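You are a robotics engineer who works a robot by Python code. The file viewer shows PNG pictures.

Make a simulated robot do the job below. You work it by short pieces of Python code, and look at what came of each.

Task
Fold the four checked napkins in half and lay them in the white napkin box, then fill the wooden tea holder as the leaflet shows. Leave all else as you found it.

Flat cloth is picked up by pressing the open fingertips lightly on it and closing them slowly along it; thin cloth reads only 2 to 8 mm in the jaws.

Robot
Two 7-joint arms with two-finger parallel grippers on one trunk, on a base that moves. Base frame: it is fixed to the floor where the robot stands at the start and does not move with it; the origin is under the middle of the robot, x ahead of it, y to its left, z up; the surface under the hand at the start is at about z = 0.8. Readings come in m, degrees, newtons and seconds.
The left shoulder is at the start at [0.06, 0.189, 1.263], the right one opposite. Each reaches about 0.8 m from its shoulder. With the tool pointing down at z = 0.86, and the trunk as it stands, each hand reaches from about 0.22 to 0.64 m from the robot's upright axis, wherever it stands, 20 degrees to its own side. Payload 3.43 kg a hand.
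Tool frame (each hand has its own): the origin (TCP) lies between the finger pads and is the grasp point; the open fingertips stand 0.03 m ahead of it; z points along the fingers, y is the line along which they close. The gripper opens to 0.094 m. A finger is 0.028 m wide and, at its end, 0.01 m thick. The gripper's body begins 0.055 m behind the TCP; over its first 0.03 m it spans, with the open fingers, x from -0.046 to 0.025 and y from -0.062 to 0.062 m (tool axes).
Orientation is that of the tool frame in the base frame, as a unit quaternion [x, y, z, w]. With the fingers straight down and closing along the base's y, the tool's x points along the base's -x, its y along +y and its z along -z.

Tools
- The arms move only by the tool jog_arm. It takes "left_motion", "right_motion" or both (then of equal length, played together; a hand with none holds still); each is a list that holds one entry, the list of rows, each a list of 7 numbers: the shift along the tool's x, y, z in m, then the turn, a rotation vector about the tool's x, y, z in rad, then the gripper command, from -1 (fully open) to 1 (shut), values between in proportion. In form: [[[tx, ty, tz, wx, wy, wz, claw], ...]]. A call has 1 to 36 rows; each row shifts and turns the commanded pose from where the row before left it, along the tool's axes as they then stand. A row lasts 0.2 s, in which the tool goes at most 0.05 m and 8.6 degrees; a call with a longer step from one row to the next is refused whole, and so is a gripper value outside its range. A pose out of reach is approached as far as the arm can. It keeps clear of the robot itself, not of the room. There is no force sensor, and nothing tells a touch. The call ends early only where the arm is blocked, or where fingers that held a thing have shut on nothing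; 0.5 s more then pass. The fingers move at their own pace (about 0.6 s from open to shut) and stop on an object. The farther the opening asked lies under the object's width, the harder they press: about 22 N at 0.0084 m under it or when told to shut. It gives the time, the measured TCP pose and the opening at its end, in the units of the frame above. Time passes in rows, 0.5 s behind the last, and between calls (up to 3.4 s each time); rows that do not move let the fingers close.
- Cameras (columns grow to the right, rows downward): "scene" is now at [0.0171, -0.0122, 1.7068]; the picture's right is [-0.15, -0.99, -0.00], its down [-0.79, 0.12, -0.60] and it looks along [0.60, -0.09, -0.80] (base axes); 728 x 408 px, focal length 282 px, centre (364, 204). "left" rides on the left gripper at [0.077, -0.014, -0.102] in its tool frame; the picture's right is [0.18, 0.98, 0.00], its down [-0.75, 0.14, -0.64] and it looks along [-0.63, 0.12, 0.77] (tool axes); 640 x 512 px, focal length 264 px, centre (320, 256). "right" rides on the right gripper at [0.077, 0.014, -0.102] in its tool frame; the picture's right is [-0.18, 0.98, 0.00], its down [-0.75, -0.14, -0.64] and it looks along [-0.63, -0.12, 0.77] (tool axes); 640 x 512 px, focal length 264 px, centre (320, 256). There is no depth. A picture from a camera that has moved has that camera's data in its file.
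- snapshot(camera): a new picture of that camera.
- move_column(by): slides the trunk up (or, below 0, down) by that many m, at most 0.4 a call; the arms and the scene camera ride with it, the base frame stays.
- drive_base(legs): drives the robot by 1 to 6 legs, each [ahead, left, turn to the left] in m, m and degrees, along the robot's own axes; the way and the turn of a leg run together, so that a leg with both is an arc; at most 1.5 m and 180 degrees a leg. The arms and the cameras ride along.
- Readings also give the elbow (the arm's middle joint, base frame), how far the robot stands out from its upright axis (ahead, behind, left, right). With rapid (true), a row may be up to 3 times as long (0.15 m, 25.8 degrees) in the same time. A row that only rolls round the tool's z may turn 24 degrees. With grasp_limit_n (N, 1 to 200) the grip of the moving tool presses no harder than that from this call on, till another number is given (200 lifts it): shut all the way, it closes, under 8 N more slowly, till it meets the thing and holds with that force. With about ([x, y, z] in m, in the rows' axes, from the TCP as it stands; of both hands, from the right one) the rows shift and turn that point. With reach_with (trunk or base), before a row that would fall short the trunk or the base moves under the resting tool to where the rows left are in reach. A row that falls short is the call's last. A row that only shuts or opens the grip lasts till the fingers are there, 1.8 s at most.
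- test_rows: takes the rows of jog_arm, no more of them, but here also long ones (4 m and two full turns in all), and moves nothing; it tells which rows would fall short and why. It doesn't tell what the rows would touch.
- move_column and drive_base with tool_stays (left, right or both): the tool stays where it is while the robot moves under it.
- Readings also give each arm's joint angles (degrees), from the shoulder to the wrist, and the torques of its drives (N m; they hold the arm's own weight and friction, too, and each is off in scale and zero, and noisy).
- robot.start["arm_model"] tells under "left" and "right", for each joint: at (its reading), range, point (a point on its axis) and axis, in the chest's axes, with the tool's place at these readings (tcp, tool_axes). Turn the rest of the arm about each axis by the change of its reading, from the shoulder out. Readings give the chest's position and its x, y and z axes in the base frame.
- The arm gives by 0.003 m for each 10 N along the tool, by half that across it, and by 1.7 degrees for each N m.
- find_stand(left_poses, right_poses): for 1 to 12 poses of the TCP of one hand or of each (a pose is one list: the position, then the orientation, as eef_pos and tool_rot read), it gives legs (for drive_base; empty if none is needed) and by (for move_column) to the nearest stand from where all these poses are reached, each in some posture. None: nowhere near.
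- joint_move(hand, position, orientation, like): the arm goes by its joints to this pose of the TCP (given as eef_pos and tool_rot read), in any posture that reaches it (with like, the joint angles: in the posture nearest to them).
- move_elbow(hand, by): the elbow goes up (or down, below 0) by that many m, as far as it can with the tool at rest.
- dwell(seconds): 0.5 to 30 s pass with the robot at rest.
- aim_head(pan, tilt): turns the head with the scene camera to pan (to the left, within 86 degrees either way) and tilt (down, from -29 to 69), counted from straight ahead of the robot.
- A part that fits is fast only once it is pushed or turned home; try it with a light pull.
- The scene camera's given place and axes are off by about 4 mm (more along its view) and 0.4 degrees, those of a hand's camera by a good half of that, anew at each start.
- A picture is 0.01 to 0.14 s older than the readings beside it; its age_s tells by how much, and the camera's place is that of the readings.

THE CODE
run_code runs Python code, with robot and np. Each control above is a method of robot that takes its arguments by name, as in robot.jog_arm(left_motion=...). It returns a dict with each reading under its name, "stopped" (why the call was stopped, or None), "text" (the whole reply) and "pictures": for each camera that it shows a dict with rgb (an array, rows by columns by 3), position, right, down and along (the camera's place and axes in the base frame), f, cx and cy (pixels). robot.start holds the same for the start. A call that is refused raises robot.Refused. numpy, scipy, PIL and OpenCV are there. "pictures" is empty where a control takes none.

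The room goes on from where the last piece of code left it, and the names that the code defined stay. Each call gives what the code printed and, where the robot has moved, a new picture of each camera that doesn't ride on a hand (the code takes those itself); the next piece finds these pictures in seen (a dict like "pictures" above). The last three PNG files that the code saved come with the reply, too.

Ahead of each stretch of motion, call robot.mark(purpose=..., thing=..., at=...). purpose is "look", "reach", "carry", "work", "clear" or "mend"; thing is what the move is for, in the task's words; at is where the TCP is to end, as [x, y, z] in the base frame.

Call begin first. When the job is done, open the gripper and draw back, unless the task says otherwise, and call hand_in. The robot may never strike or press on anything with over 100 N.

Request:
begin()

```text
The code runs in /workdir/runs/start0.
clock: 0.0
left_eef_pos: [0.4375, 0.0531, 1.0587]
left_tool_rot: [-0.004, 1.0, -0.003, 0.001]
left_finger_gap: 0.0938
left_joint angles: [-19.6, 31.1, 18.4, 98.5, 0.7, 31.8, 19.4]
left_joint torques: [1.1, -12.21, -8.89, -1.75, 0.05, 0.07, 0.12]
left_elbow: [0.272, 0.113, 1.476]
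right_eef_pos: [0.3439, -0.2266, 1.016]
right_tool_rot: [0.0, 1.0, 0.001, -0.003]
right_finger_gap: 0.0938
right_joint angles: [7.5, 25.4, 23.5, 122.5, 0.4, 8.8, -7.9]
right_joint torques: [-0.04, -8.92, -6.57, -1.35, -0.03, -0.12, 0.12]
right_elbow: [0.2691, -0.216, 1.4839]
trunk travel left (down, up): [-0.835, 0.155]
robot x, y, heading: [0.0055, 0.0016, -0.1]
stands out: [0.49, 0.23, 0.27, 0.29]
chest position: [0.002, -0.0008, 1.2625]
chest axes: [[1.0, 0.0, -0.0017], [0.0, 1.0, 0.0005], [0.0017, -0.0005, 1.0]]
head pan, tilt: [-8.6, 52.8]
at 0 s; pictures: scene
```

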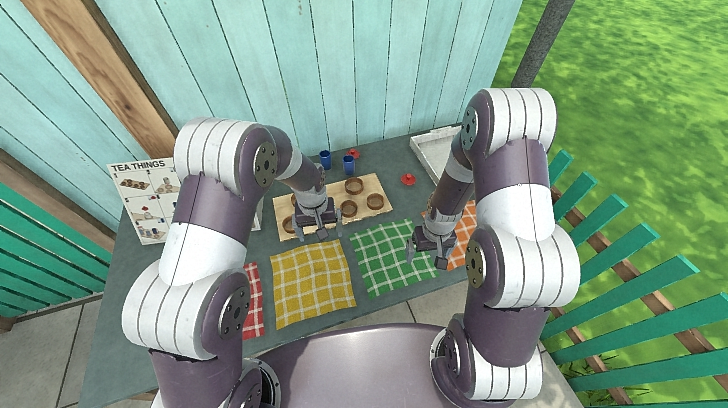

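```python
from PIL import Image
import json
print(robot.start.keys())
print(robot.start['arm_model'])
def save(p,name,scale=1,box=None):
    im=Image.fromarray(p['rgb'])
    if box: im=im.crop(box)
    if scale!=1: im=im.resize((int(im.width*scale),int(im.height*scale)),Image.LANCZOS)
    im.save(name)
S0=robot.start['pictures']['scene']
print({k:v for k,v in S0.items() if k!='rgb'})
L0=robot.snapshot(camera='left')['pictures']['left']
R0=robot.snapshot(camera='right')['pictures']['right']
for p in (L0,R0): print({k:v for k,v in p.items() if k!='rgb'})
save(S0,'s0.png',3,(90,100,560,400))
save(L0,'l0.png',2);save(R0,'r0.png',2)
```

```text
dict_keys(['stopped', 'text', 'clock', 'left_eef_pos', 'left_tool_rot', 'left_finger_gap', 'left_joint angles', 'left_joint torques', 'left_elbow', 'right_eef_pos', 'right_tool_rot', 'right_finger_gap', 'right_joint angles', 'right_joint torques', 'right_elbow', 'trunk travel left (down, up)', 'robot x, y, heading', 'stands out', 'chest position', 'chest axes', 'head pan, tilt', 'pictures', 'arm_model'])
{'left': {'at': [-19.61, 31.07, 18.4, 98.46, 0.7, 31.76, 19.4], 'range': [[-129.0, 129.0], [-18.0, 155.0], [-26.0, 95.0], [2.0, 147.0], [-164.0, 164.0], [-115.0, 55.0], [-172.0, 172.0]], 'point': [[0.0581, 0.1895, -0.0996], [0.0579, 0.1895, 0.0004], [0.1349, 0.1621, 0.1365], [0.2696, 0.1141, 0.2136], [0.3407, 0.0887, 0.1588], [0.4329, 0.0559, 0.0031], [0.4333, 0.0553, -0.0669]], 'axis': [[-0.0017, 0.0005, 1.0], [0.3357, 0.942, 0.0], [0.3357, 0.942, 0.0], [0.3357, 0.942, 0.0], [-0.5015, 0.1787, 0.8465], [0.3258, 0.9454, -0.0065], [-0.0046, 0.0084, 1.0]], 'slides': [False, False, False, False, False, False, False], 'tcp': [0.4339, 0.0541, -0.2019], 'tool_axes': [[-1.0, -0.0067, -0.0045], [-0.0066, 0.9999, -0.0085], [0.0046, -0.0084, -1.0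]]}, 'right': {'at': [7.53, 25.42, 23.48, 122.48, 0.39, 8.85, -7.9], 'range': [[-129.0, 129.0], [-18.0, 155.0], [-26.0, 95.0], [2.0, 147.0], [-164.0, 164.0], [-115.0, 55.0], [-172.0, 172.0]], 'point': [[0.0581, -0.1882, -0.0994], [0.0579, -0.1881, 0.0006], [0.1252, -0.197, 0.1441], [0.2663, -0.2156, 0.2226], [0.3133, -0.2218, 0.1423], [0.3409, -0.2255, -0.0395], [0.3408, -0.2255, -0.1095]], 'axis': [[0.0017, -0.0005, -1.0], [0.131, 0.9914, -0.0003], [0.131, 0.9914, -0.0003], [0.131, 0.9914, -0.0003], [0.1503, -0.0202, -0.9884], [0.1376, 0.9905, 0.0007], [-0.0021, 0.001, -1.0]], 'slides': [False, False, False, False, False, False, False], 'tcp': [0.3405, -0.2253, -0.2445], 'tool_axes': [[-1.0, 0.0001, 0.0021], [0.0001, 1.0, 0.001], [-0.0021, 0.001, -1.0]]}}
{'position': array([ 0.0171, -0.0122,  1.7068]), 'right': array([-1.496e-01, -9.887e-01, -3.000e-04]), 'down': array([-0.7881,  0.1194, -0.6039]), 'along': array([ 0.5971, -0.0901, -0.7971]), 'f': 281.5, 'cx': 364.0, 'cy': 204.0, 'age_s': 0.039}
{'position': array([0.3608, 0.0394, 1.1602]), 'right': array([-0.1905,  0.9816, -0.008 ]), 'down': array([0.7529, 0.1514, 0.6405]), 'along': array([ 0.6299,  0.116 , -0.768 ]), 'f': 263.7, 'cx': 320.0, 'cy': 256.0, 'age_s': 0.027}
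{'position': array([ 0.2673, -0.2117,  1.1196]), 'right': array([ 1.843e-01,  9.829e-01, -2.000e-04]), 'down': array([ 0.7581, -0.142 ,  0.6364]), 'along': array([ 0.6255, -0.1175, -0.7713]), 'f': 263.7, 'cx': 320.0, 'cy': 256.0, 'age_s': 0.021}
at 0 s; pictures: s0.png, l0.png, r0.png
```

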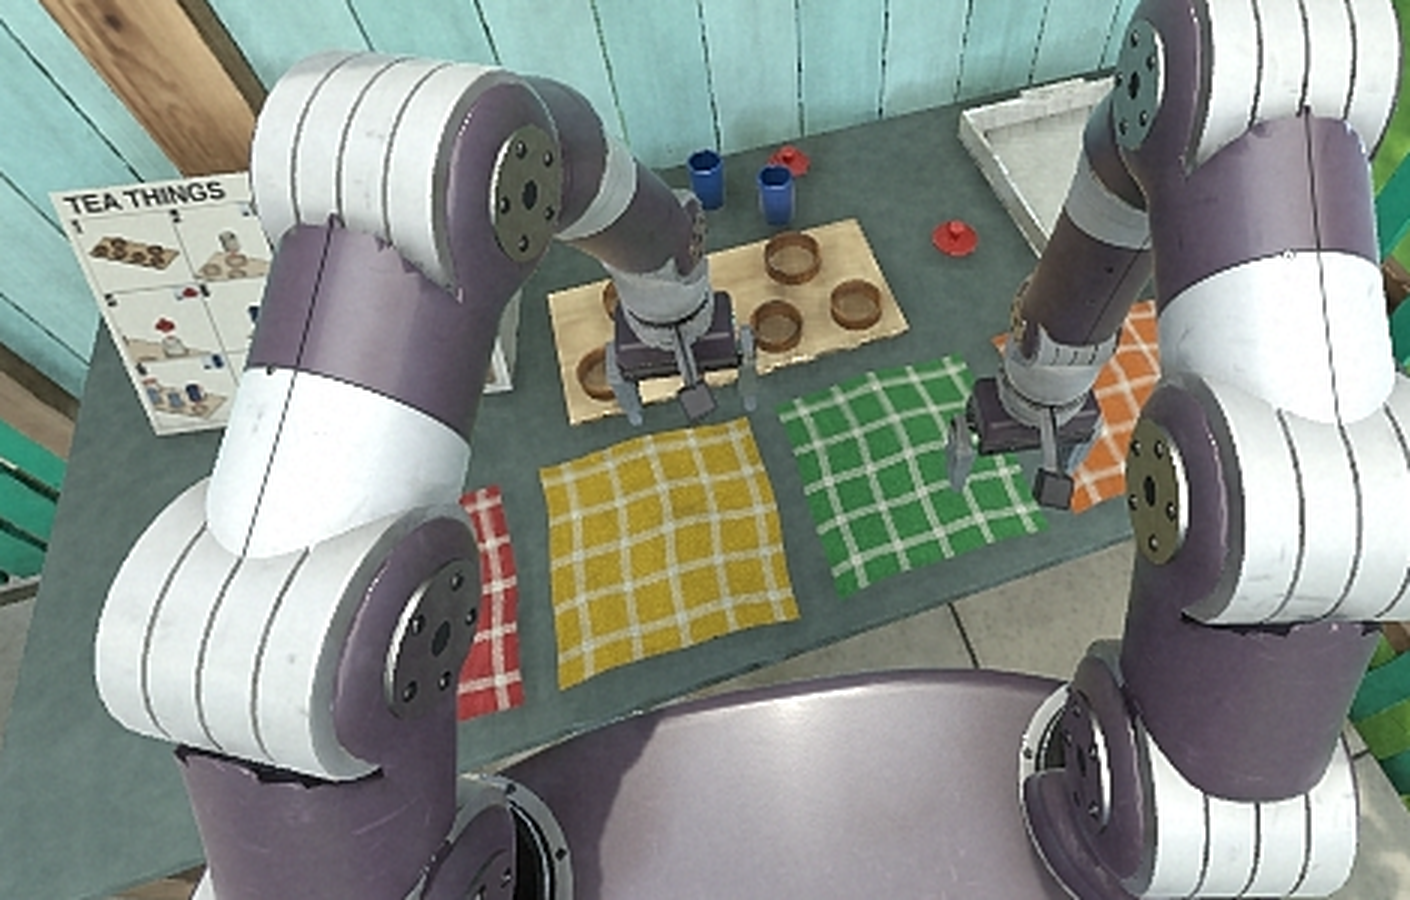

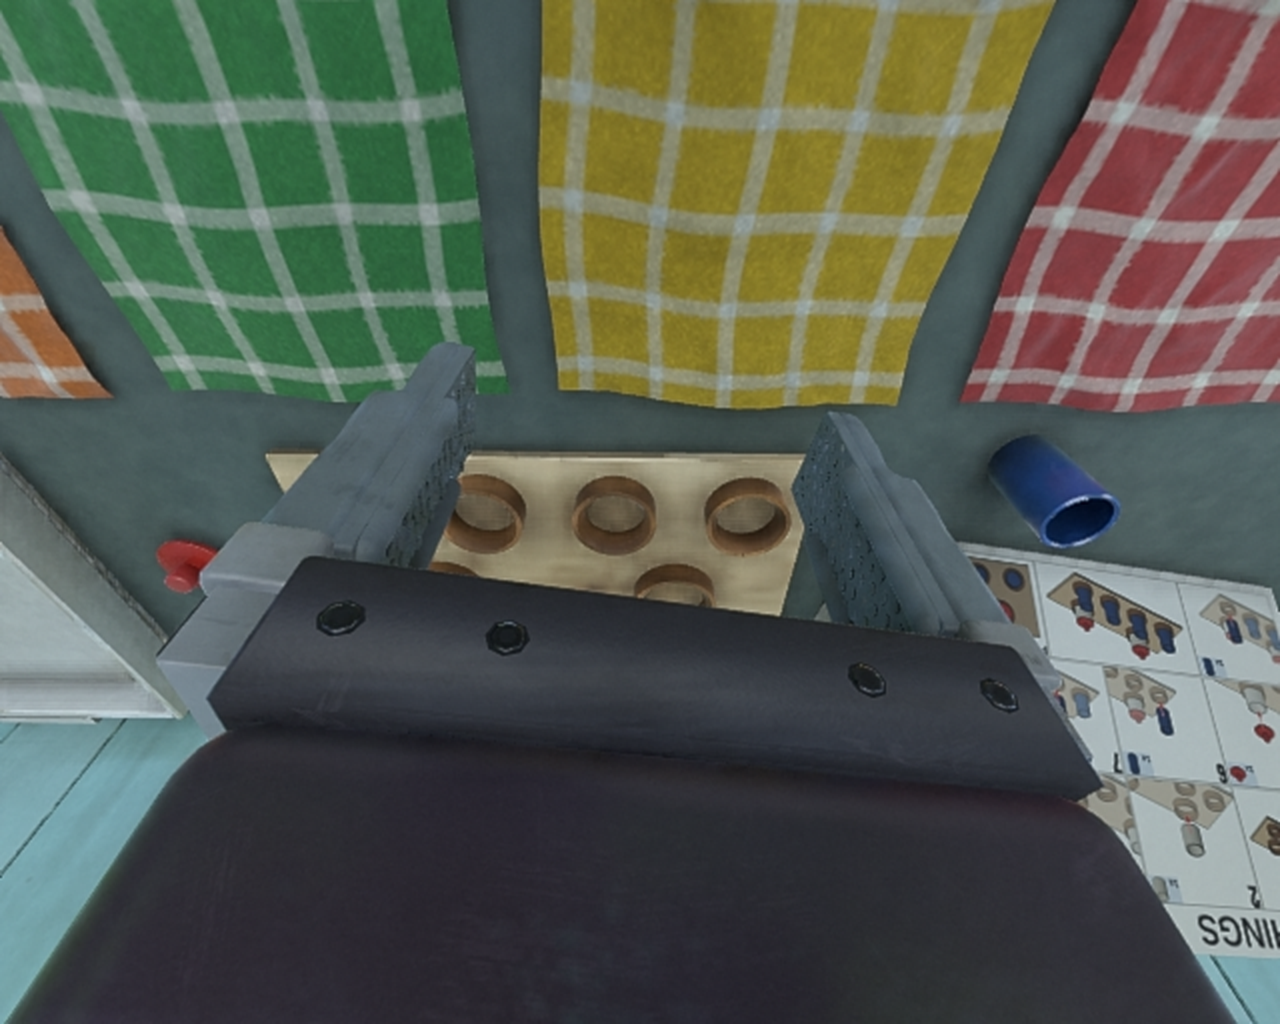

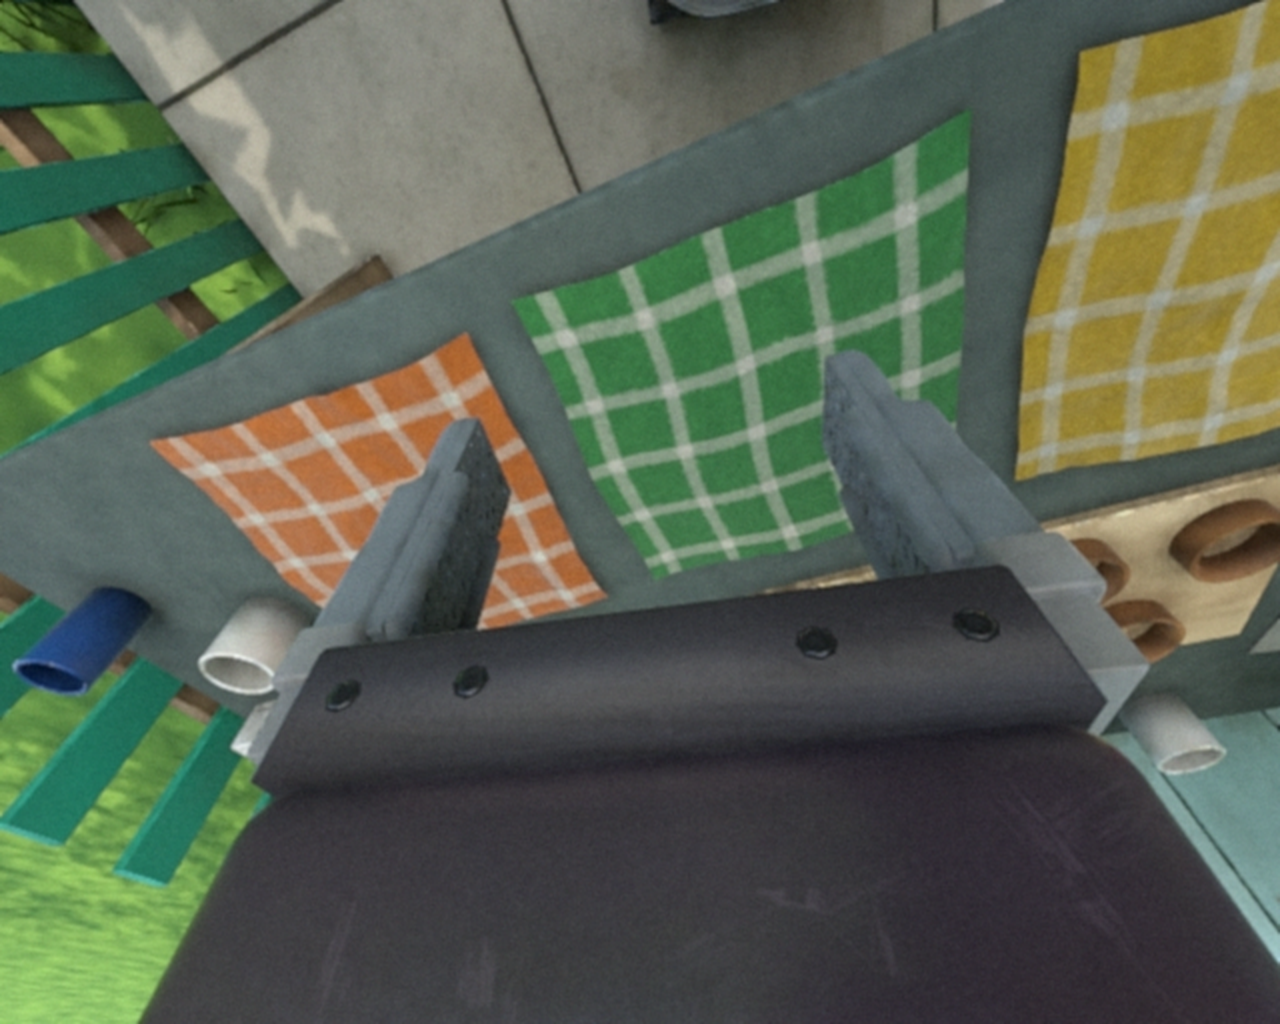

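```python
import cv2
from scipy.spatial.transform import Rotation as Rot
def ray(p,u,v):
    d=np.array(p['along'])+np.array(p['right'])*(u-p['cx'])/p['f']+np.array(p['down'])*(v-p['cy'])/p['f']
    return d/np.linalg.norm(d)
def hit(p,u,v,z=0.8):
    d=ray(p,u,v);o=np.array(p['position'])
    return o+d*(z-o[2])/d[2]
def proj(p,X):
    X=np.asarray(X,float)-np.array(p['position'])
    w=X@np.array(p['along'])
    return np.stack([p['cx']+p['f']*(X@np.array(p['right']))/w,p['cy']+p['f']*(X@np.array(p['down']))/w],-1)
def tri(obs):
    A=np.zeros((3,3));b=np.zeros(3)
    for p,u,v in obs:
        d=ray(p,u,v);M=np.eye(3)-np.outer(d,d);A+=M;b+=M@np.array(p['position'])
    X=np.linalg.solve(A,b)
    return X,[np.round(proj(p,X)-np.array([u,v]),1) for p,u,v in obs]
def ortho(p,z=0.8,xr=(0.1,0.9),yr=(-0.8,0.7),res=0.001,grid=0.1):
    xs=np.arange(xr[1],xr[0],-res);ys=np.arange(yr[1],yr[0],-res)
    Y,X=np.meshgrid(ys,xs)
    P=np.stack([X,Y,np.full_like(X,z)],-1)
    uv=proj(p,P).astype(np.float32)
    w=(P-np.array(p['position']))@np.array(p['along'])
    uv[w<0.01]=-100
    im=cv2.remap(p['rgb'],uv[...,0]-0.5,uv[...,1]-0.5,cv2.INTER_CUBIC)
    im=np.ascontiguousarray(im)
    if grid:
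        for x in np.arange(np.ceil(xr[0]/grid)*grid,xr[1],grid):
            r=int(round((xr[1]-x)/res));cv2.line(im,(0,r),(im.shape[1],r),(255,255,0),1);cv2.putText(im,'%.2f'%x,(2,r-2),0,0.45,(255,255,0),1)
        for y in np.arange(np.ceil(yr[0]/grid)*grid,yr[1],grid):
            c=int(round((yr[1]-y)/res));cv2.line(im,(c,0),(c,im.shape[0]),(255,255,0),1);cv2.putText(im,'%.2f'%y,(c+2,12),0,0.45,(255,255,0),1)
    return im
Image.fromarray(ortho(S0)).save('o_s.png')
a=ortho(L0);b=ortho(R0)
Image.fromarray(np.vstack([a,b])).save('o_l.png')
im=Image.fromarray(L0['rgb']).crop((460,255,640,490)).rotate(180).resize((180*6,235*6),Image.LANCZOS);im.save('leaf.png')
```

```text
at 0 s; pictures: o_s.png, o_l.png, leaf.png
```

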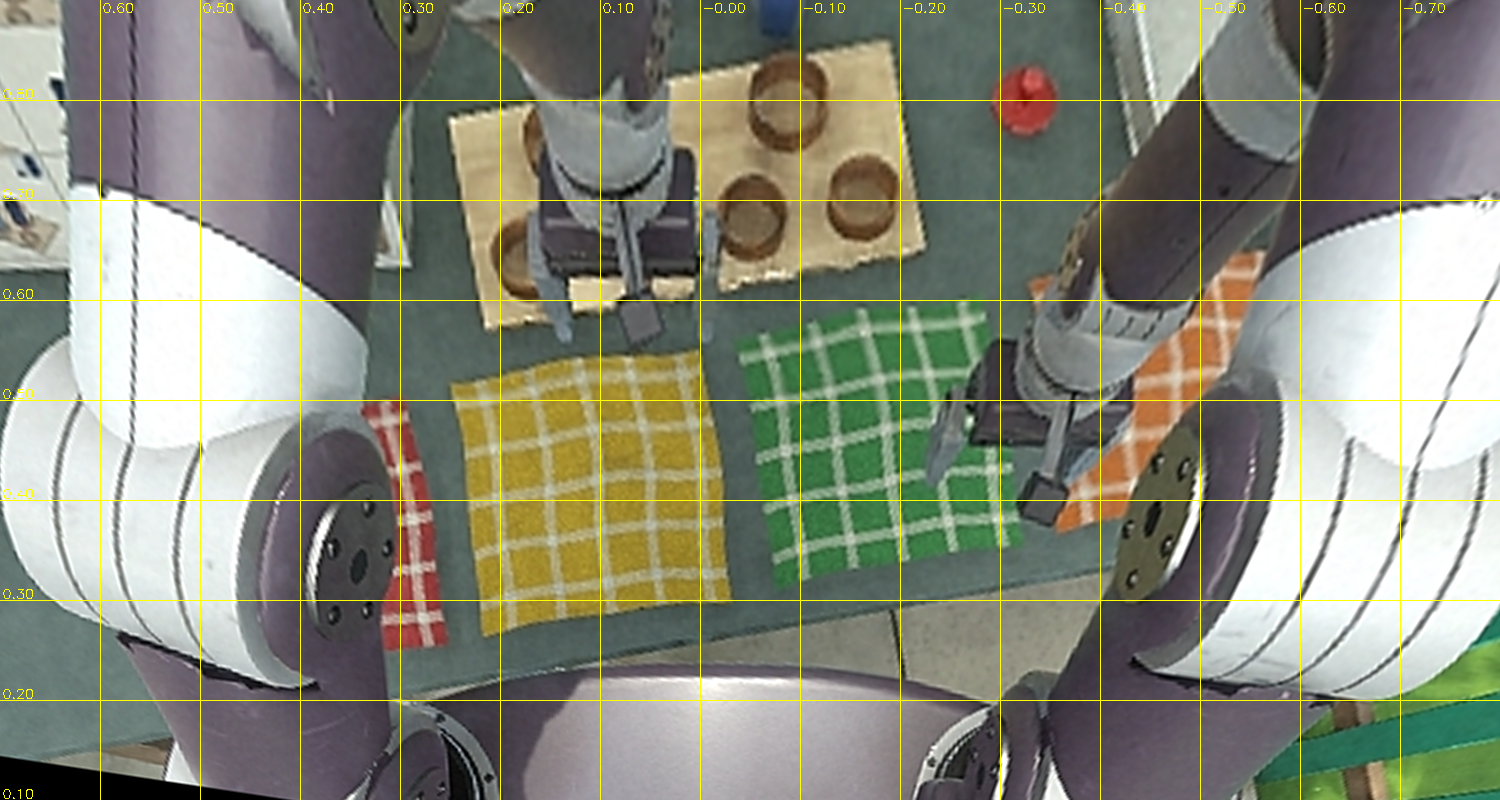

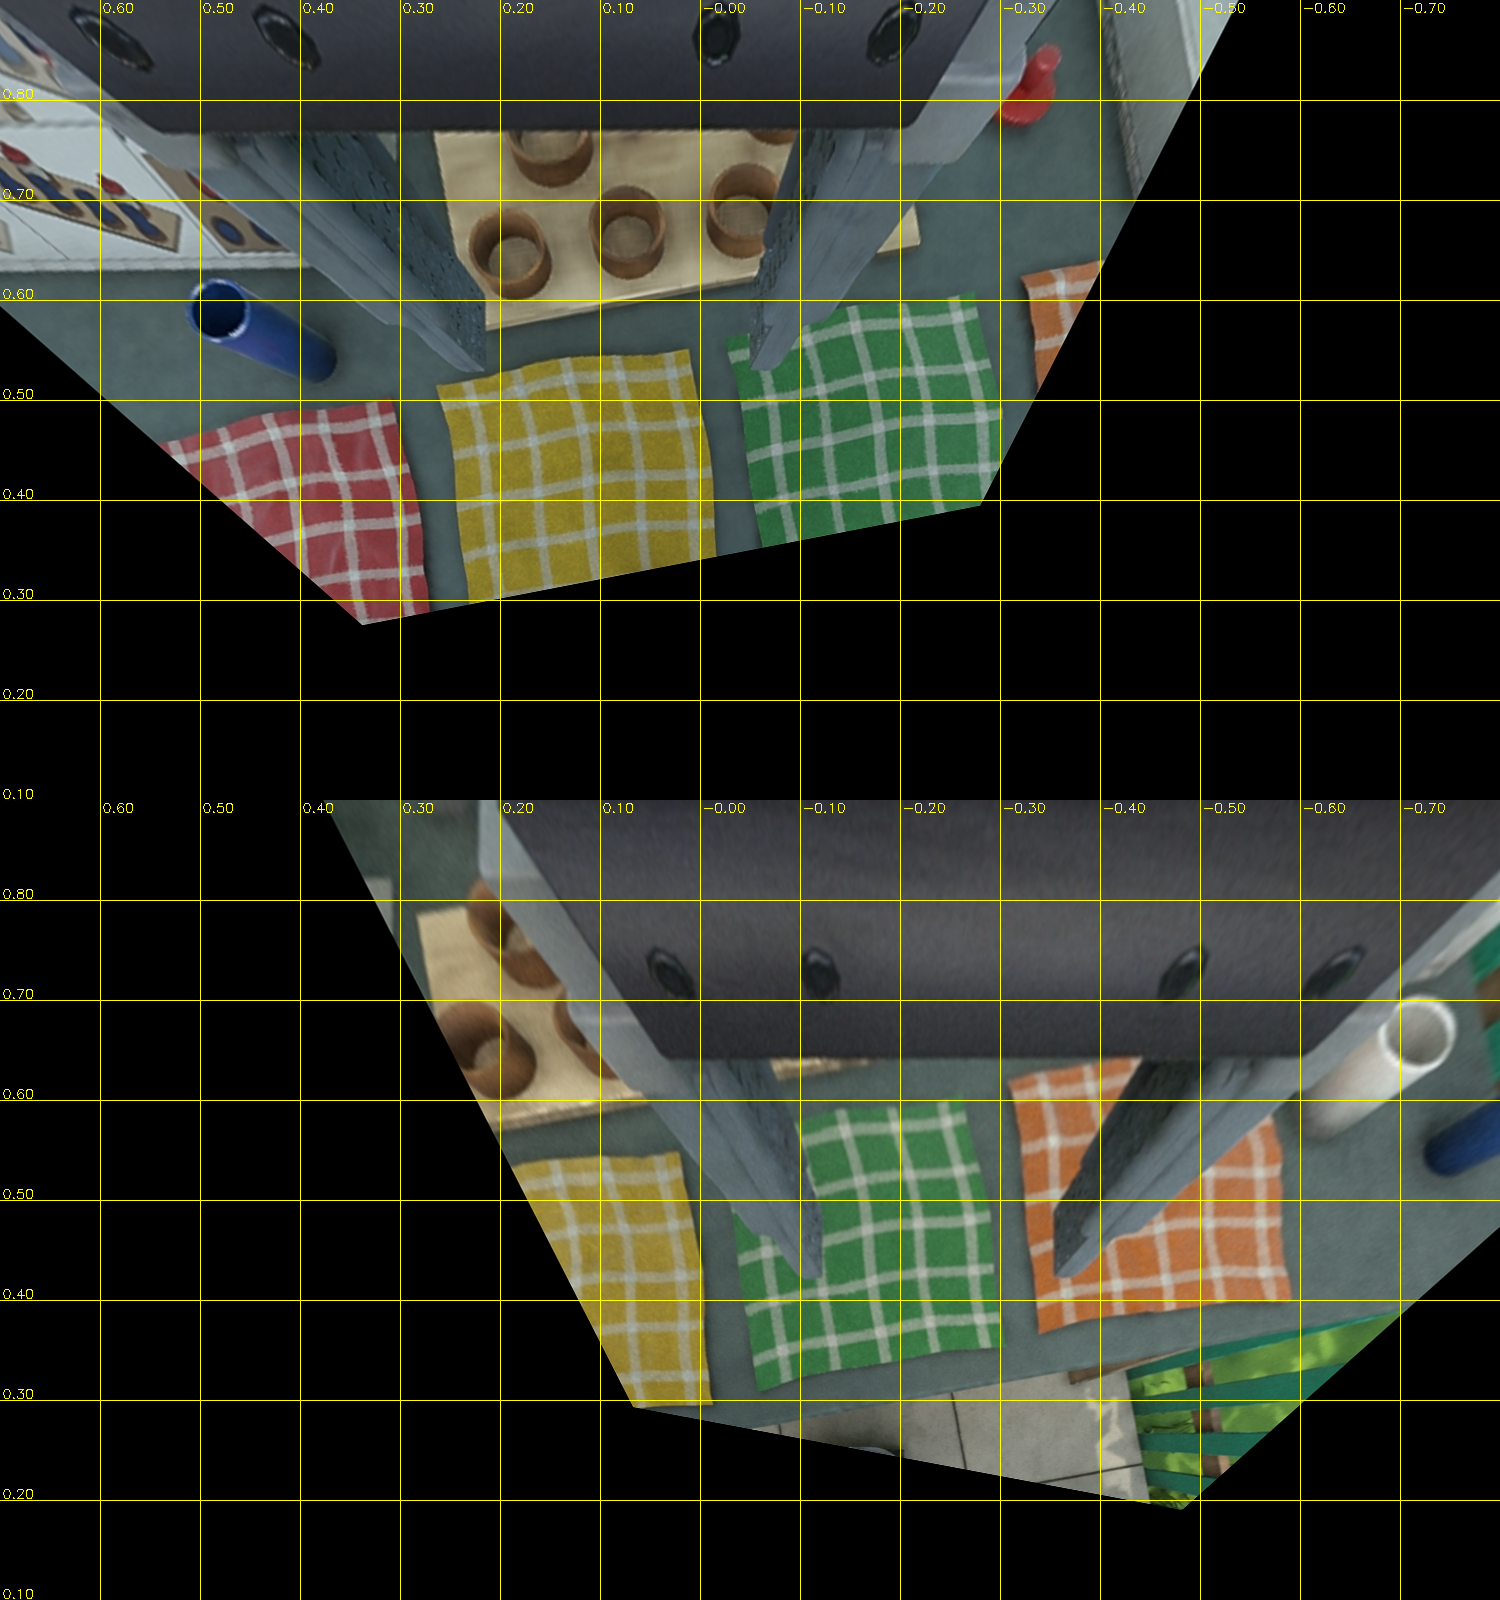

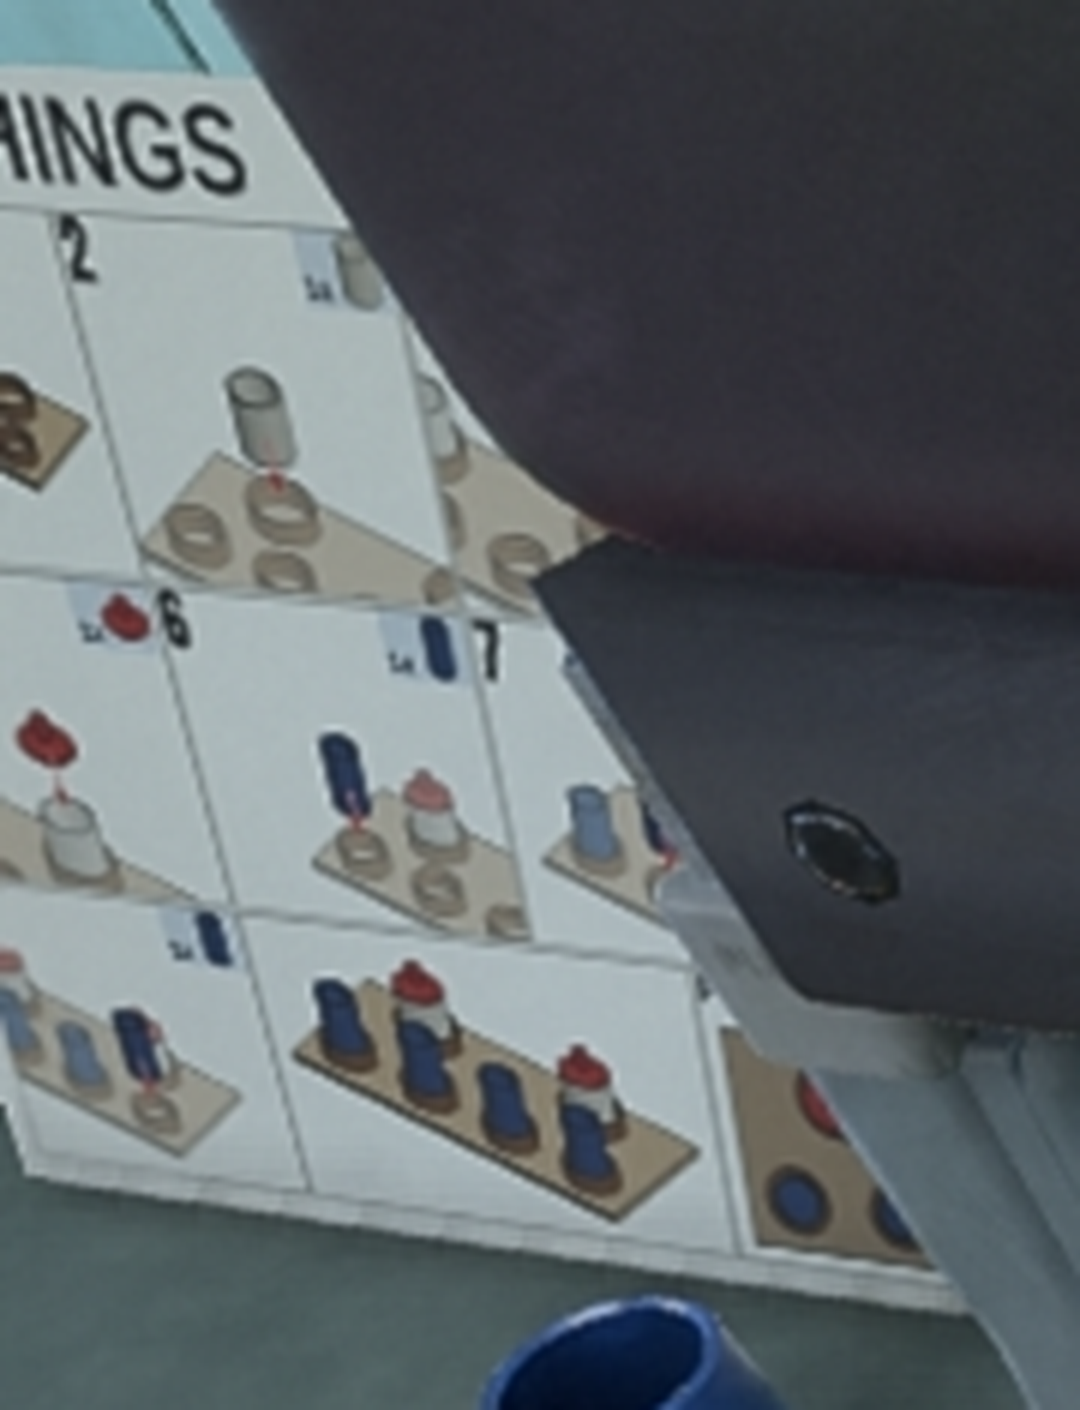

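```python
def masks(p):
    hsv=cv2.cvtColor(p['rgb'],cv2.COLOR_RGB2HSV).astype(int)
    return hsv
# corners picked (pixel coords, continuous, from 2x / 3x crops)
def s3(u,v): return (90+u/3,100+v/3)
pts={
 'Y_far_left':[(S0,*s3(540,468)),(L0,898/2,405/2)],
 'Y_far_right':[(S0,*s3(748,419)),(L0,559/2,389/2),(R0,1016/2,480/2)],
 'Y_near_right':[(S0,*s3(799,619)),(R0,1080/2,52/2)],
 'G_near_left':[(S0,*s3(841,597)),(R0,970/2,111/2)],
 'G_near_right':[(S0,*s3(1047,530)),(R0,513/2,301/2)],
 'G_far_right':[(S0,*s3(964,356)),(L0,170/2,390/2),(R0,654/2,579/2)],
 'G_far_left':[(S0,*s3(778,403)),(L0,510/2,393/2)],
 'O_near_left':[(S0,*s3(1074,512)),(R0,468/2,333/2)],
 'O_far_left':[(S0,*s3(993,339)),(L0,114/2,397/2),(R0,607/2,597/2)],
 'R_far_right':[(S0,*s3(498,485)),(L0,961/2,401/2)],
}
for k,o in pts.items():
    X,r=tri(o);print(k,np.round(X,4),r)
save(S0,'a.png',5,(300,110,500,260))
save(S0,'b.png',6,(95,145,285,260))
```

```text
Y_far_left [0.4945 0.2372 0.8437] [array([-0.1, -0.3]), array([-0.1, -0.8])]
Y_far_right [0.5372 0.0077 0.8173] [array([-2.2,  0.2]), array([-3.6, -3.7]), array([-1.9,  2.7])]
Y_near_right [ 0.2919 -0.0288  0.8247] [array([-0.2, -0.5]), array([-0.4, -2.3])]
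G_near_left [ 0.3037 -0.0747  0.8346] [array([-0.1, -0.3]), array([-0.3, -1.2])]
G_near_right [ 0.3377 -0.2961  0.85  ] [array([-2.1, -0.5]), array([-6.9, -1.5])]
G_far_right [ 0.5984 -0.2712  0.8067] [array([-3.5, -0.5]), array([-2.8, -3.8]), array([-5.5,  1.4])]
G_far_left [ 0.6158 -0.0411  0.7084] [array([-0.1,  0.8]), array([-0.6,  1.5])]
O_near_left [ 0.3802 -0.3603  0.7662] [array([-2.2,  1.1]), array([-5.5,  3.1])]
O_far_left [ 0.6189 -0.3179  0.8022] [array([-3.,  0.]), array([-1.4, -1.8]), array([-5.4,  1.5])]
R_far_right [0.4895 0.288  0.8278] [array([-0.2, -0.4]), array([-0.1, -1.1])]
at 0 s; pictures: a.png, b.png
```

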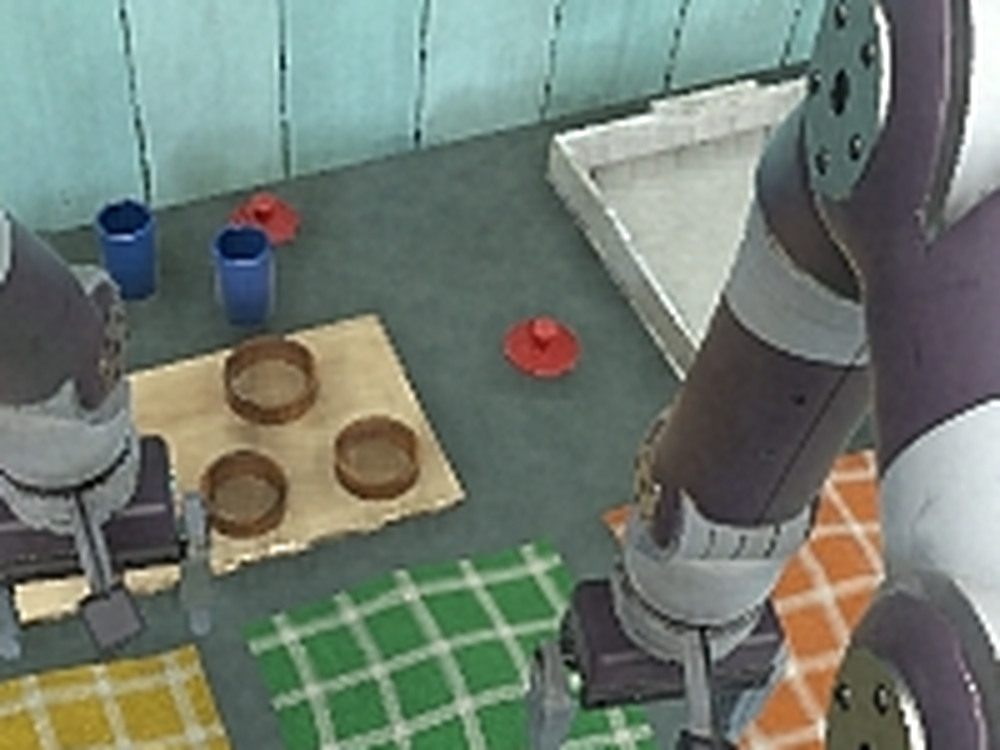

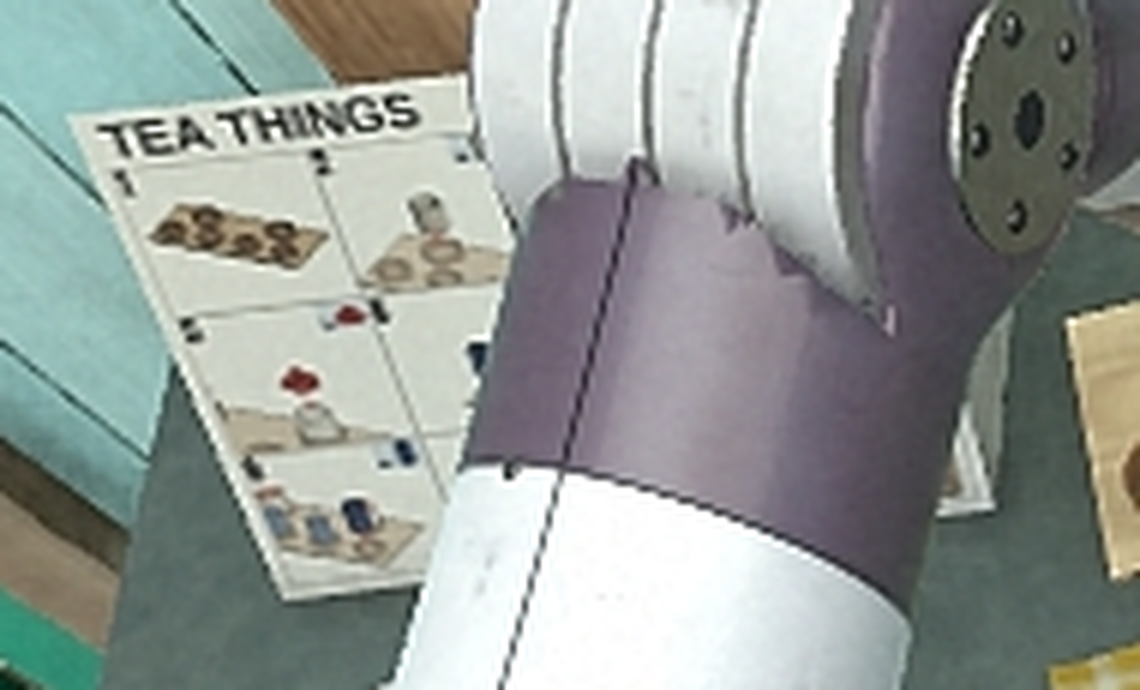

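```python
np.set_printoptions(precision=4,suppress=True,linewidth=160)
def s5(u,v): return (300+u/5,110+v/5)
for z in (0.8,0.815):
    print('z',z)
    for k,(u,v),dz in [('box FL top',s5(553,137),0.05),('box FL bot',s5(548,178),0),('box left bot near',s5(685,380),0),('box far top',s5(805,82),0.05),('lidA',s5(542,348),0.005),('lidB',s5(266,222),0.005),('tumA base',s5(246,305),0),('tumB base',s5(131,283),0),('table far1',s5(50,232),0),('table far2',s5(810,62),0)]:
        print(k,hit(S0,u,v,z+dz))
    print('table near',hit(R0,0,460/2,z),hit(R0,1005/2,0,z),hit(S0,*s3(0,890),z),hit(S0,*s3(1120,555),z))
print('base bit',hit(R0,655/2,22/2,0.0),hit(R0,720/2,15/2,0.1),hit(R0,720/2,15/2,0.2))
save(S0,'a.png',4,(440,80,728,408))
Image.fromarray(ortho(S0,0.81,xr=(0.1,1.3),yr=(-1.1,0.9),res=0.0015)).save('o_s.png')
save(R0,'b.png',4,(0,100,260,460))
```

```text
z 0.8
box FL top [ 1.0108 -0.3815  0.85  ]
box FL bot [ 1.011  -0.3834  0.8   ]
box left bot near [ 0.7447 -0.4355  0.8   ]
box far top [ 1.0533 -0.6421  0.85  ]
lidA [ 0.7942 -0.3226  0.805 ]
lidB [ 0.9855 -0.1078  0.805 ]
tumA base [ 0.8878 -0.0773  0.8   ]
tumB base [0.9303 0.0217 0.8   ]
table far1 [1.0076 0.0914 0.8   ]
table far2 [ 1.1445 -0.6957  0.8   ]
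table near [ 0.3927 -0.7086  0.8   ] [ 0.2712 -0.0505  0.8   ] [0.1695 0.7027 0.8   ] [ 0.3137 -0.3901  0.8   ]
z 0.815
box FL top [ 0.9934 -0.3751  0.865 ]
box FL bot [ 0.9945 -0.3773  0.815 ]
box left bot near [ 0.7327 -0.4285  0.815 ]
box far top [ 1.0352 -0.6311  0.865 ]
lidA [ 0.7813 -0.3175  0.82  ]
lidB [ 0.9694 -0.1062  0.82  ]
tumA base [ 0.8734 -0.0762  0.815 ]
tumB base [0.9152 0.0211 0.815 ]
table far1 [0.9912 0.0897 0.815 ]
table far2 [ 1.1258 -0.6843  0.815 ]
table near [ 0.3868 -0.6852  0.815 ] [ 0.271  -0.0581  0.815 ] [0.1669 0.6908 0.815 ] [ 0.3087 -0.3838  0.815 ]
base bit [ 0.2068 -0.1769  0.    ] [ 0.222  -0.0887  0.1   ] [ 0.2264 -0.1008  0.2   ]
at 0 s; pictures: a.png, o_s.png, b.png
```

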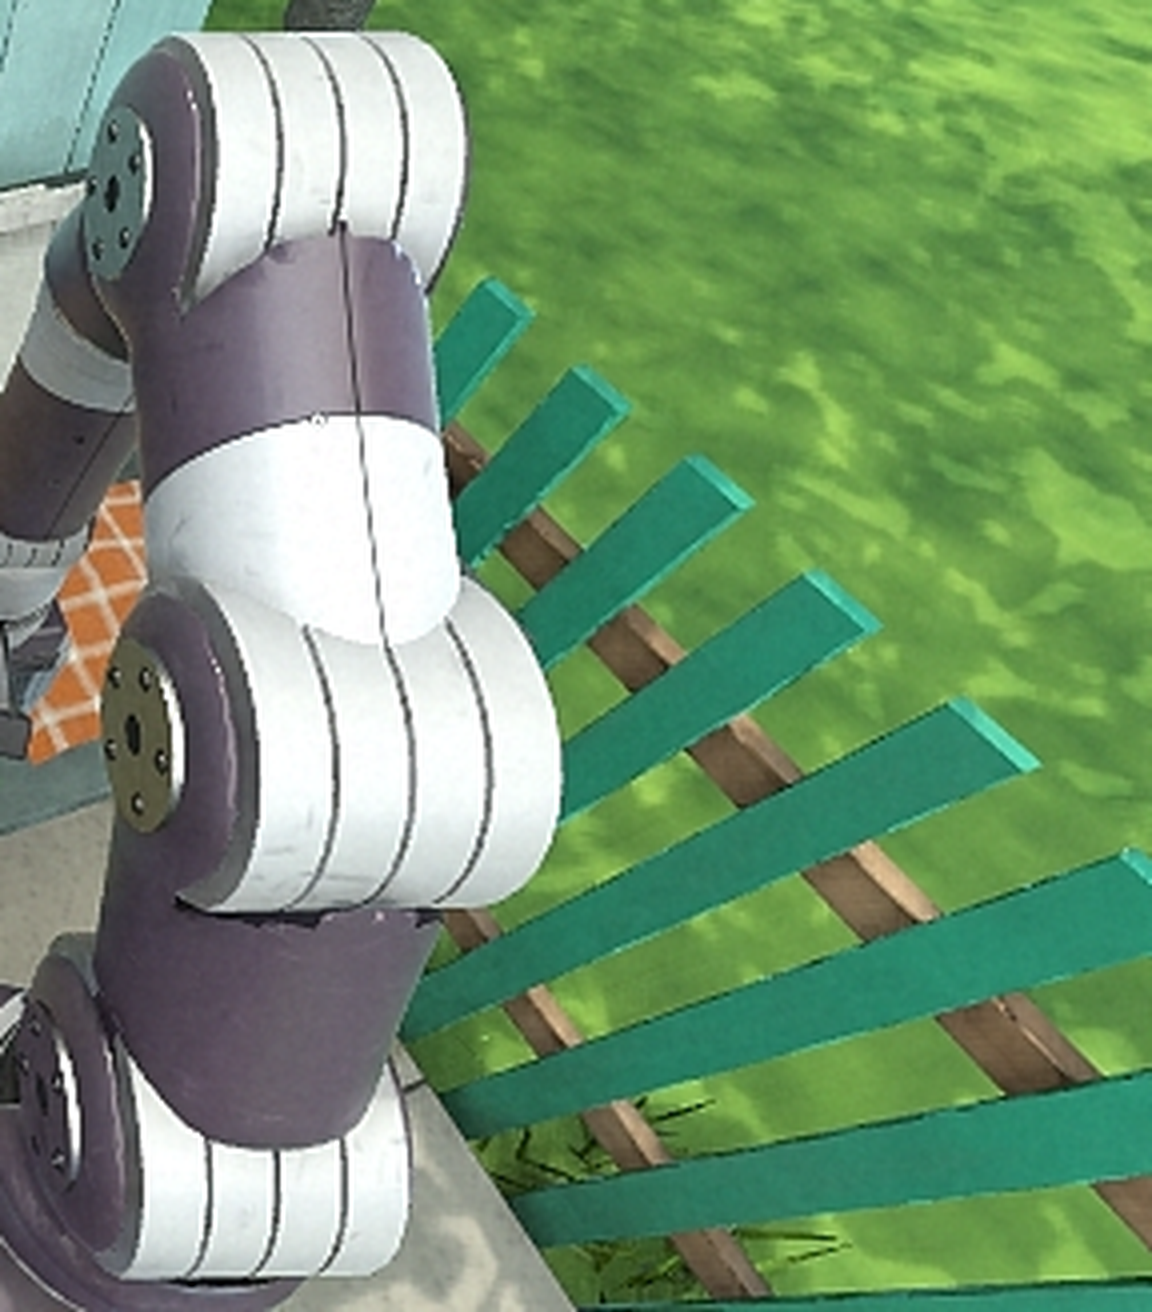

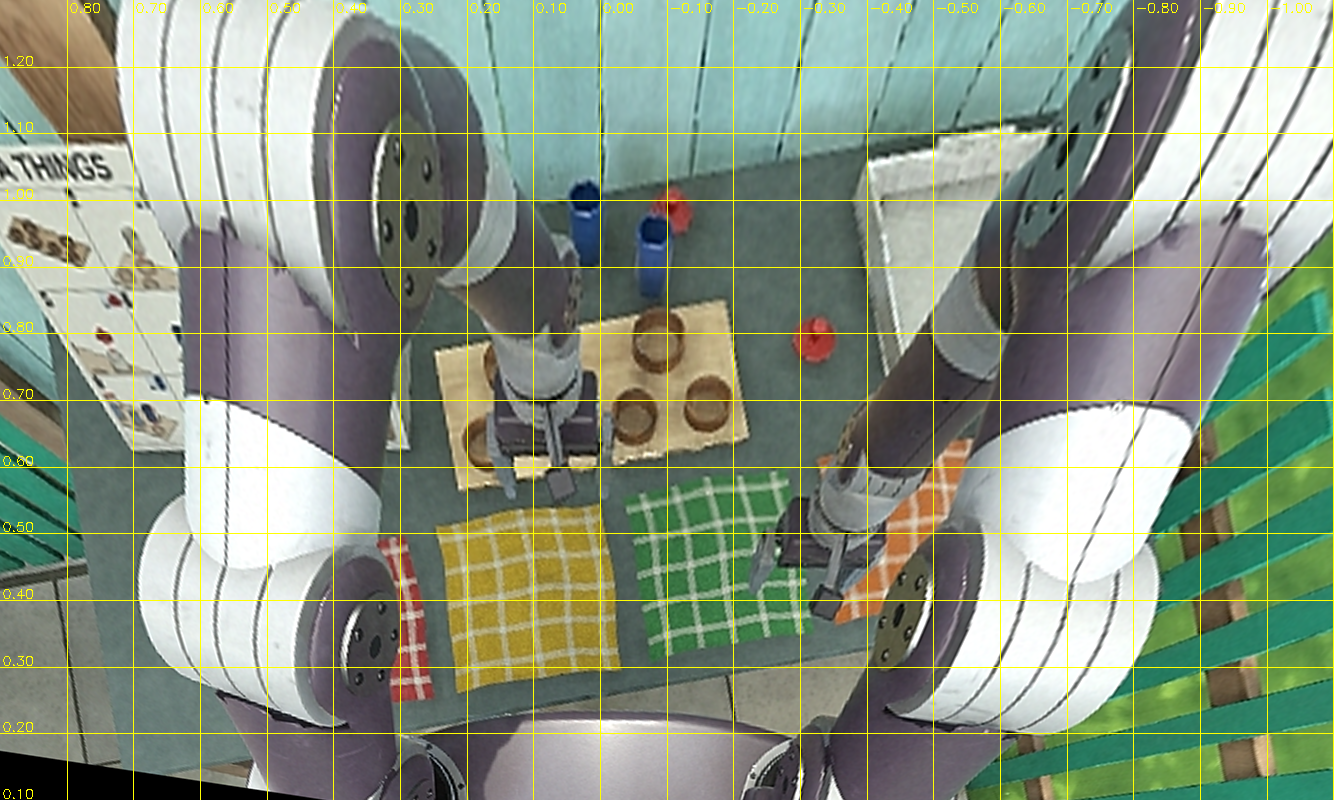

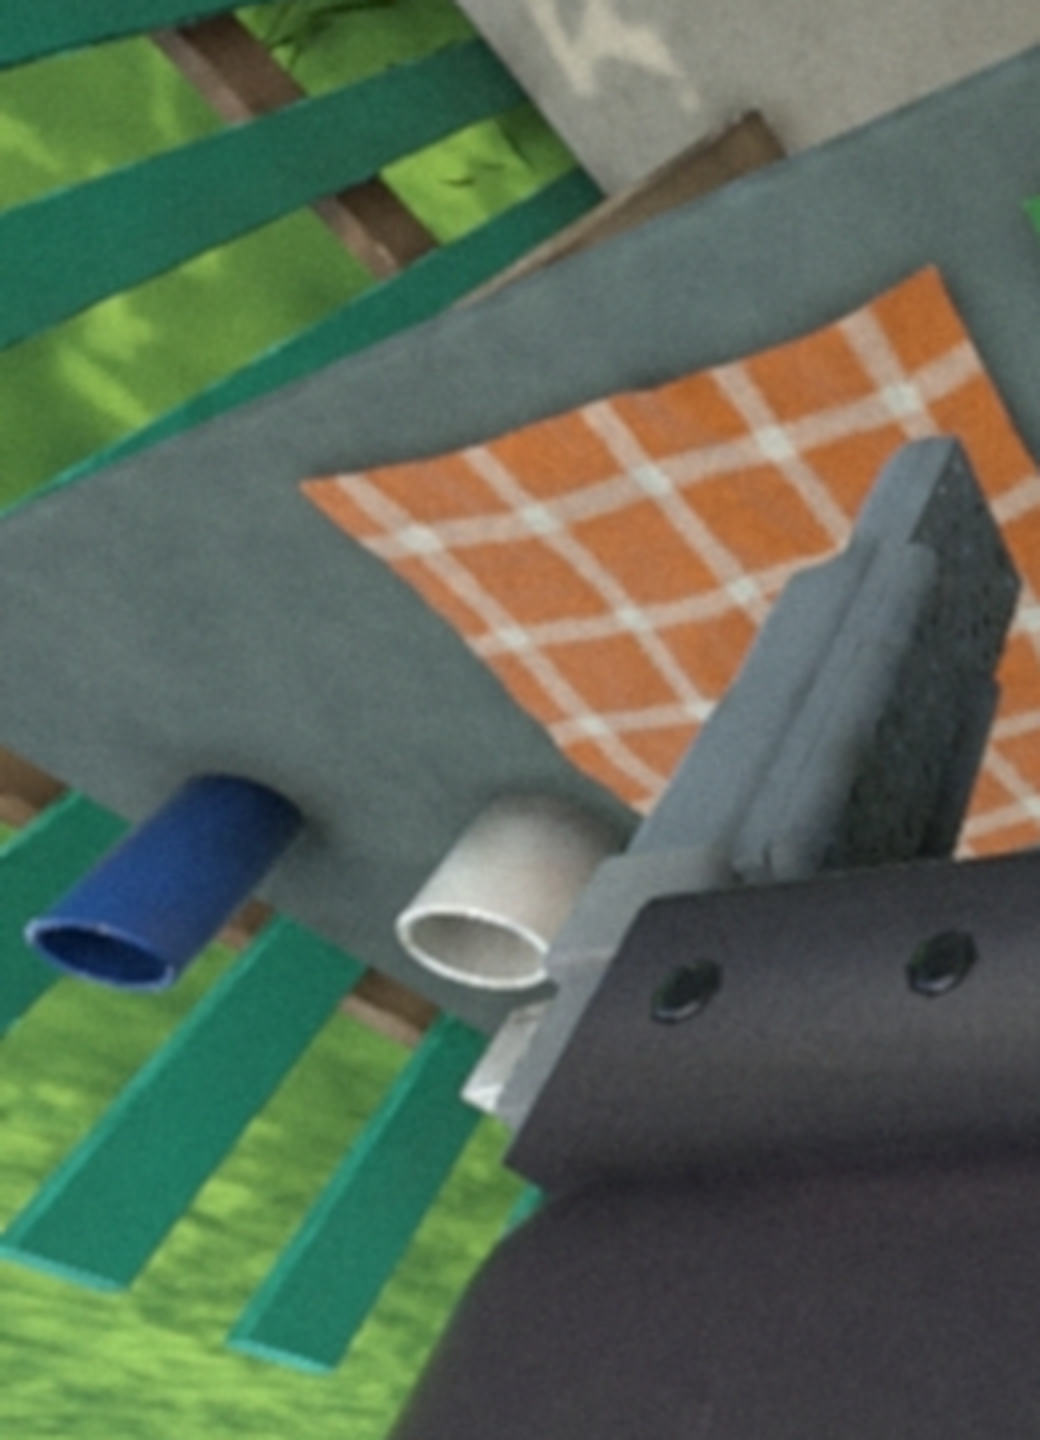

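```python
from scipy.spatial.transform import Slerp
from scipy.interpolate import CubicSpline, PchipInterpolator
TH=np.radians(10.0)
E1=np.array([np.cos(TH),np.sin(TH),0]);E2=np.array([-np.sin(TH),np.cos(TH),0]);EZ=np.array([0,0,1.])
def T(d,l,z): return d*E1+l*E2+z*EZ
def toT(X): X=np.asarray(X); return np.stack([X@E1,X@E2,X@EZ],-1)
print('leg foot',toT(hit(R0,188,128,0)),toT(hit(R0,196,139,0)))
print('floor edge',toT(hit(R0,114,100,0)),toT(hit(R0,152,149,0)),toT(hit(S0,440+580/4,80+1310/4,0)))
print('table right edge',toT(hit(R0,0,286,0.81)),toT(hit(R0,120,357,0.81)))
print('box near right',toT(hit(R0,116,374,0.86)),'far left',toT(hit(S0,*s5(553,137),0.86)))
print('table near',toT(hit(R0,0,460/2,.81)),toT(hit(R0,1005/2,0,.81)))
ST=dict(robot.start); LOG=[]
def upd(r):
    for k,v in r.items():
        if k not in('pictures',): ST[k]=v
    LOG.append({k:v for k,v in r.items() if k!='pictures'})
    return r
def pose(h): return np.array(ST[h+'_eef_pos'],float),Rot.from_quat(ST[h+'_tool_rot'])
def claw(gap): return float(np.clip(1-2*gap/0.094,-1,1))
GR={'left':-1.0,'right':-1.0}
def ori(xdir_deg,tilt=0,tilt_dir_deg=None):
    """fingers down, tool x pointing to azimuth xdir (base deg); then the fingers are swung by tilt toward azimuth tilt_dir"""
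    a=np.radians(xdir_deg);x=np.array([np.cos(a),np.sin(a),0]);z=np.array([0,0,-1.]);y=np.cross(z,x)
    R=Rot.from_matrix(np.stack([x,y,z],1))
    if tilt:
        b=np.radians(tilt_dir_deg);f=np.array([np.cos(b),np.sin(b),0])
        R=Rot.from_rotvec(np.cross(z,f)*np.radians(tilt))*R
    return R
def rows_from(p0,R0_,seq):
    rows=[];p,R=p0,R0_
    for q,Q,g in seq:
        t=R.inv().apply(q-p);w=(R.inv()*Q).as_rotvec()
        rows.append([*map(float,t),*map(float,w),float(g)]);p,R=q,Q
    return rows
def ease(n,a=0.3):
    # trapezoid speed profile, n rows
    t=(np.arange(2000)+.5)/2000;v=np.minimum(1,np.minimum(t,1-t)/a);v=np.sin(v*np.pi/2)
    s=np.concatenate([[0],np.cumsum(v)]);s/=s[-1]
    return np.interp(np.arange(1,n+1)/n,np.linspace(0,1,2001),s)
def dense(start,wps,blend=0.04):
    """start,wps: (p,R,g). returns dense path with rounded corners, and its cost parameter"""
    P=[start]+list(wps);ps=[];qs=[];gs=[]
    for a,b in zip(P[:-1],P[1:]):
        L=max(np.linalg.norm(b[0]-a[0]),(a[1].inv()*b[1]).magnitude()*0.05/np.radians(8.6),1e-3)
        n=max(2,int(L/0.001));s=np.arange(n)/n
        ps.append(a[0]+np.outer(s,b[0]-a[0]));qs.append(Slerp([0,1],Rot.concatenate([a[1],b[1]]))(s).as_quat());gs.append(a[2]+s*(b[2]-a[2]))
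    ps=np.vstack(ps+[P[-1][0][None]]);qs=np.vstack(qs+[P[-1][1].as_quat()[None]]);gs=np.concatenate(gs+[[P[-1][2]]])
    for i in range(1,len(qs)):
        if qs[i]@qs[i-1]<0: qs[i]*=-1
    k=int(blend/0.001);N=len(ps)
    if k>0 and len(wps)>1:
        def sm(A):
            o=A.copy()
            for i in range(N):
                w=min(k,i,N-1-i);o[i]=A[i-w:i+w+1].mean(0)
            return o
        ps=sm(ps);qs=sm(qs)
    return ps,qs,gs
def sample(D,s):
    ps,qs,gs=D;i=np.arange(len(ps))/(len(ps)-1)
    f=lambda A:np.stack([np.interp(s,i,A[:,j]) for j in range(A.shape[1])],1)
    return [(p,Rot.from_quat(q),g) for p,q,g in zip(f(ps),f(qs),np.interp(s,i,gs))]
def plan(left=None,right=None,v=0.04,blend=0.04,nmin=2,starts=None):
    Ds={};st={}
    for h,w in(('left',left),('right',right)):
        if w is None: continue
        p,R=(starts or {}).get(h) or pose(h);st[h]=(p,R)
        W=[];pp,RR,gg=p,R,GR[h]
        for e in w:
            pp=np.array(e[0],float);RR=e[1] if len(e)>1 and e[1] is not None else RR;gg=e[2] if len(e)>2 and e[2] is not None else gg
            W.append((pp,RR,gg))
        Ds[h]=dense((p,R,GR[h]),W,blend)
    for n in range(nmin,200):
        s=ease(n);out={h:rows_from(*st[h],sample(D,s)) for h,D in Ds.items()}
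        if all(np.linalg.norm(r[:3])<=v and np.linalg.norm(r[3:6])<=np.radians(8.4) for R_ in out.values() for r in R_): break
    return out
def test(pl):
    n=len(next(iter(pl.values())))
    r=robot.test_rows(**{h+'_motion':[rows[:36]] for h,rows in pl.items()});print(n,'rows:',r['text'])
def show():
    for h in('left','right'):
        p,R=pose(h);print(h,'p',p,'T',toT(p),'gap',ST[h+'_finger_gap'],'q',ST[h+'_joint angles'],'tq',ST[h+'_joint torques'])
    print('base',ST['robot x, y, heading'],'chest',ST['chest position'],'out',ST['stands out'],'clock',ST['clock'],'stopped',ST['stopped'])
def run(pl,quiet=False,**kw):
    n=len(next(iter(pl.values())))
    for i in range(0,n,36):
        r=upd(robot.jog_arm(**{h+'_motion':[rows[i:i+36]] for h,rows in pl.items()},**kw))
        for h,rows in pl.items(): GR[h]=rows[i:i+36][-1][6]
        if r['stopped']: print('STOPPED',r['text']);break
    if not quiet: show()
    return r
def snap(c): return robot.snapshot(camera=c)['pictures'][c]
c=np.array([0.402,0.120,0]);a=8.5
u=np.array([-np.sin(np.radians(a)),np.cos(np.radians(a)),0])
pl=plan(left=[(c+0.088*u+EZ*0.94,ori(90+a),claw(0.06))],right=[(c-0.088*u+EZ*0.94,ori(-90+a),claw(0.06))])
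test(pl)
```

```text
leg foot [ 0.2979 -0.8365  0.    ] [ 0.343 -0.833  0.   ]
floor edge [ 0.1225 -1.0304  0.    ] [ 0.3116 -1.0276  0.    ] [-0.2953 -1.0559  0.    ]
table right edge [ 0.3374 -0.8713  0.81  ] [ 0.5816 -0.8643  0.81  ]
box near right [ 0.5714 -0.826   0.86  ] far left [ 0.9185 -0.545   0.86  ]
table near [ 0.2625 -0.75    0.81  ] [ 0.2573 -0.1018  0.81  ]
15 rows: every row is in reach
at 0 s; pictures: scene
```

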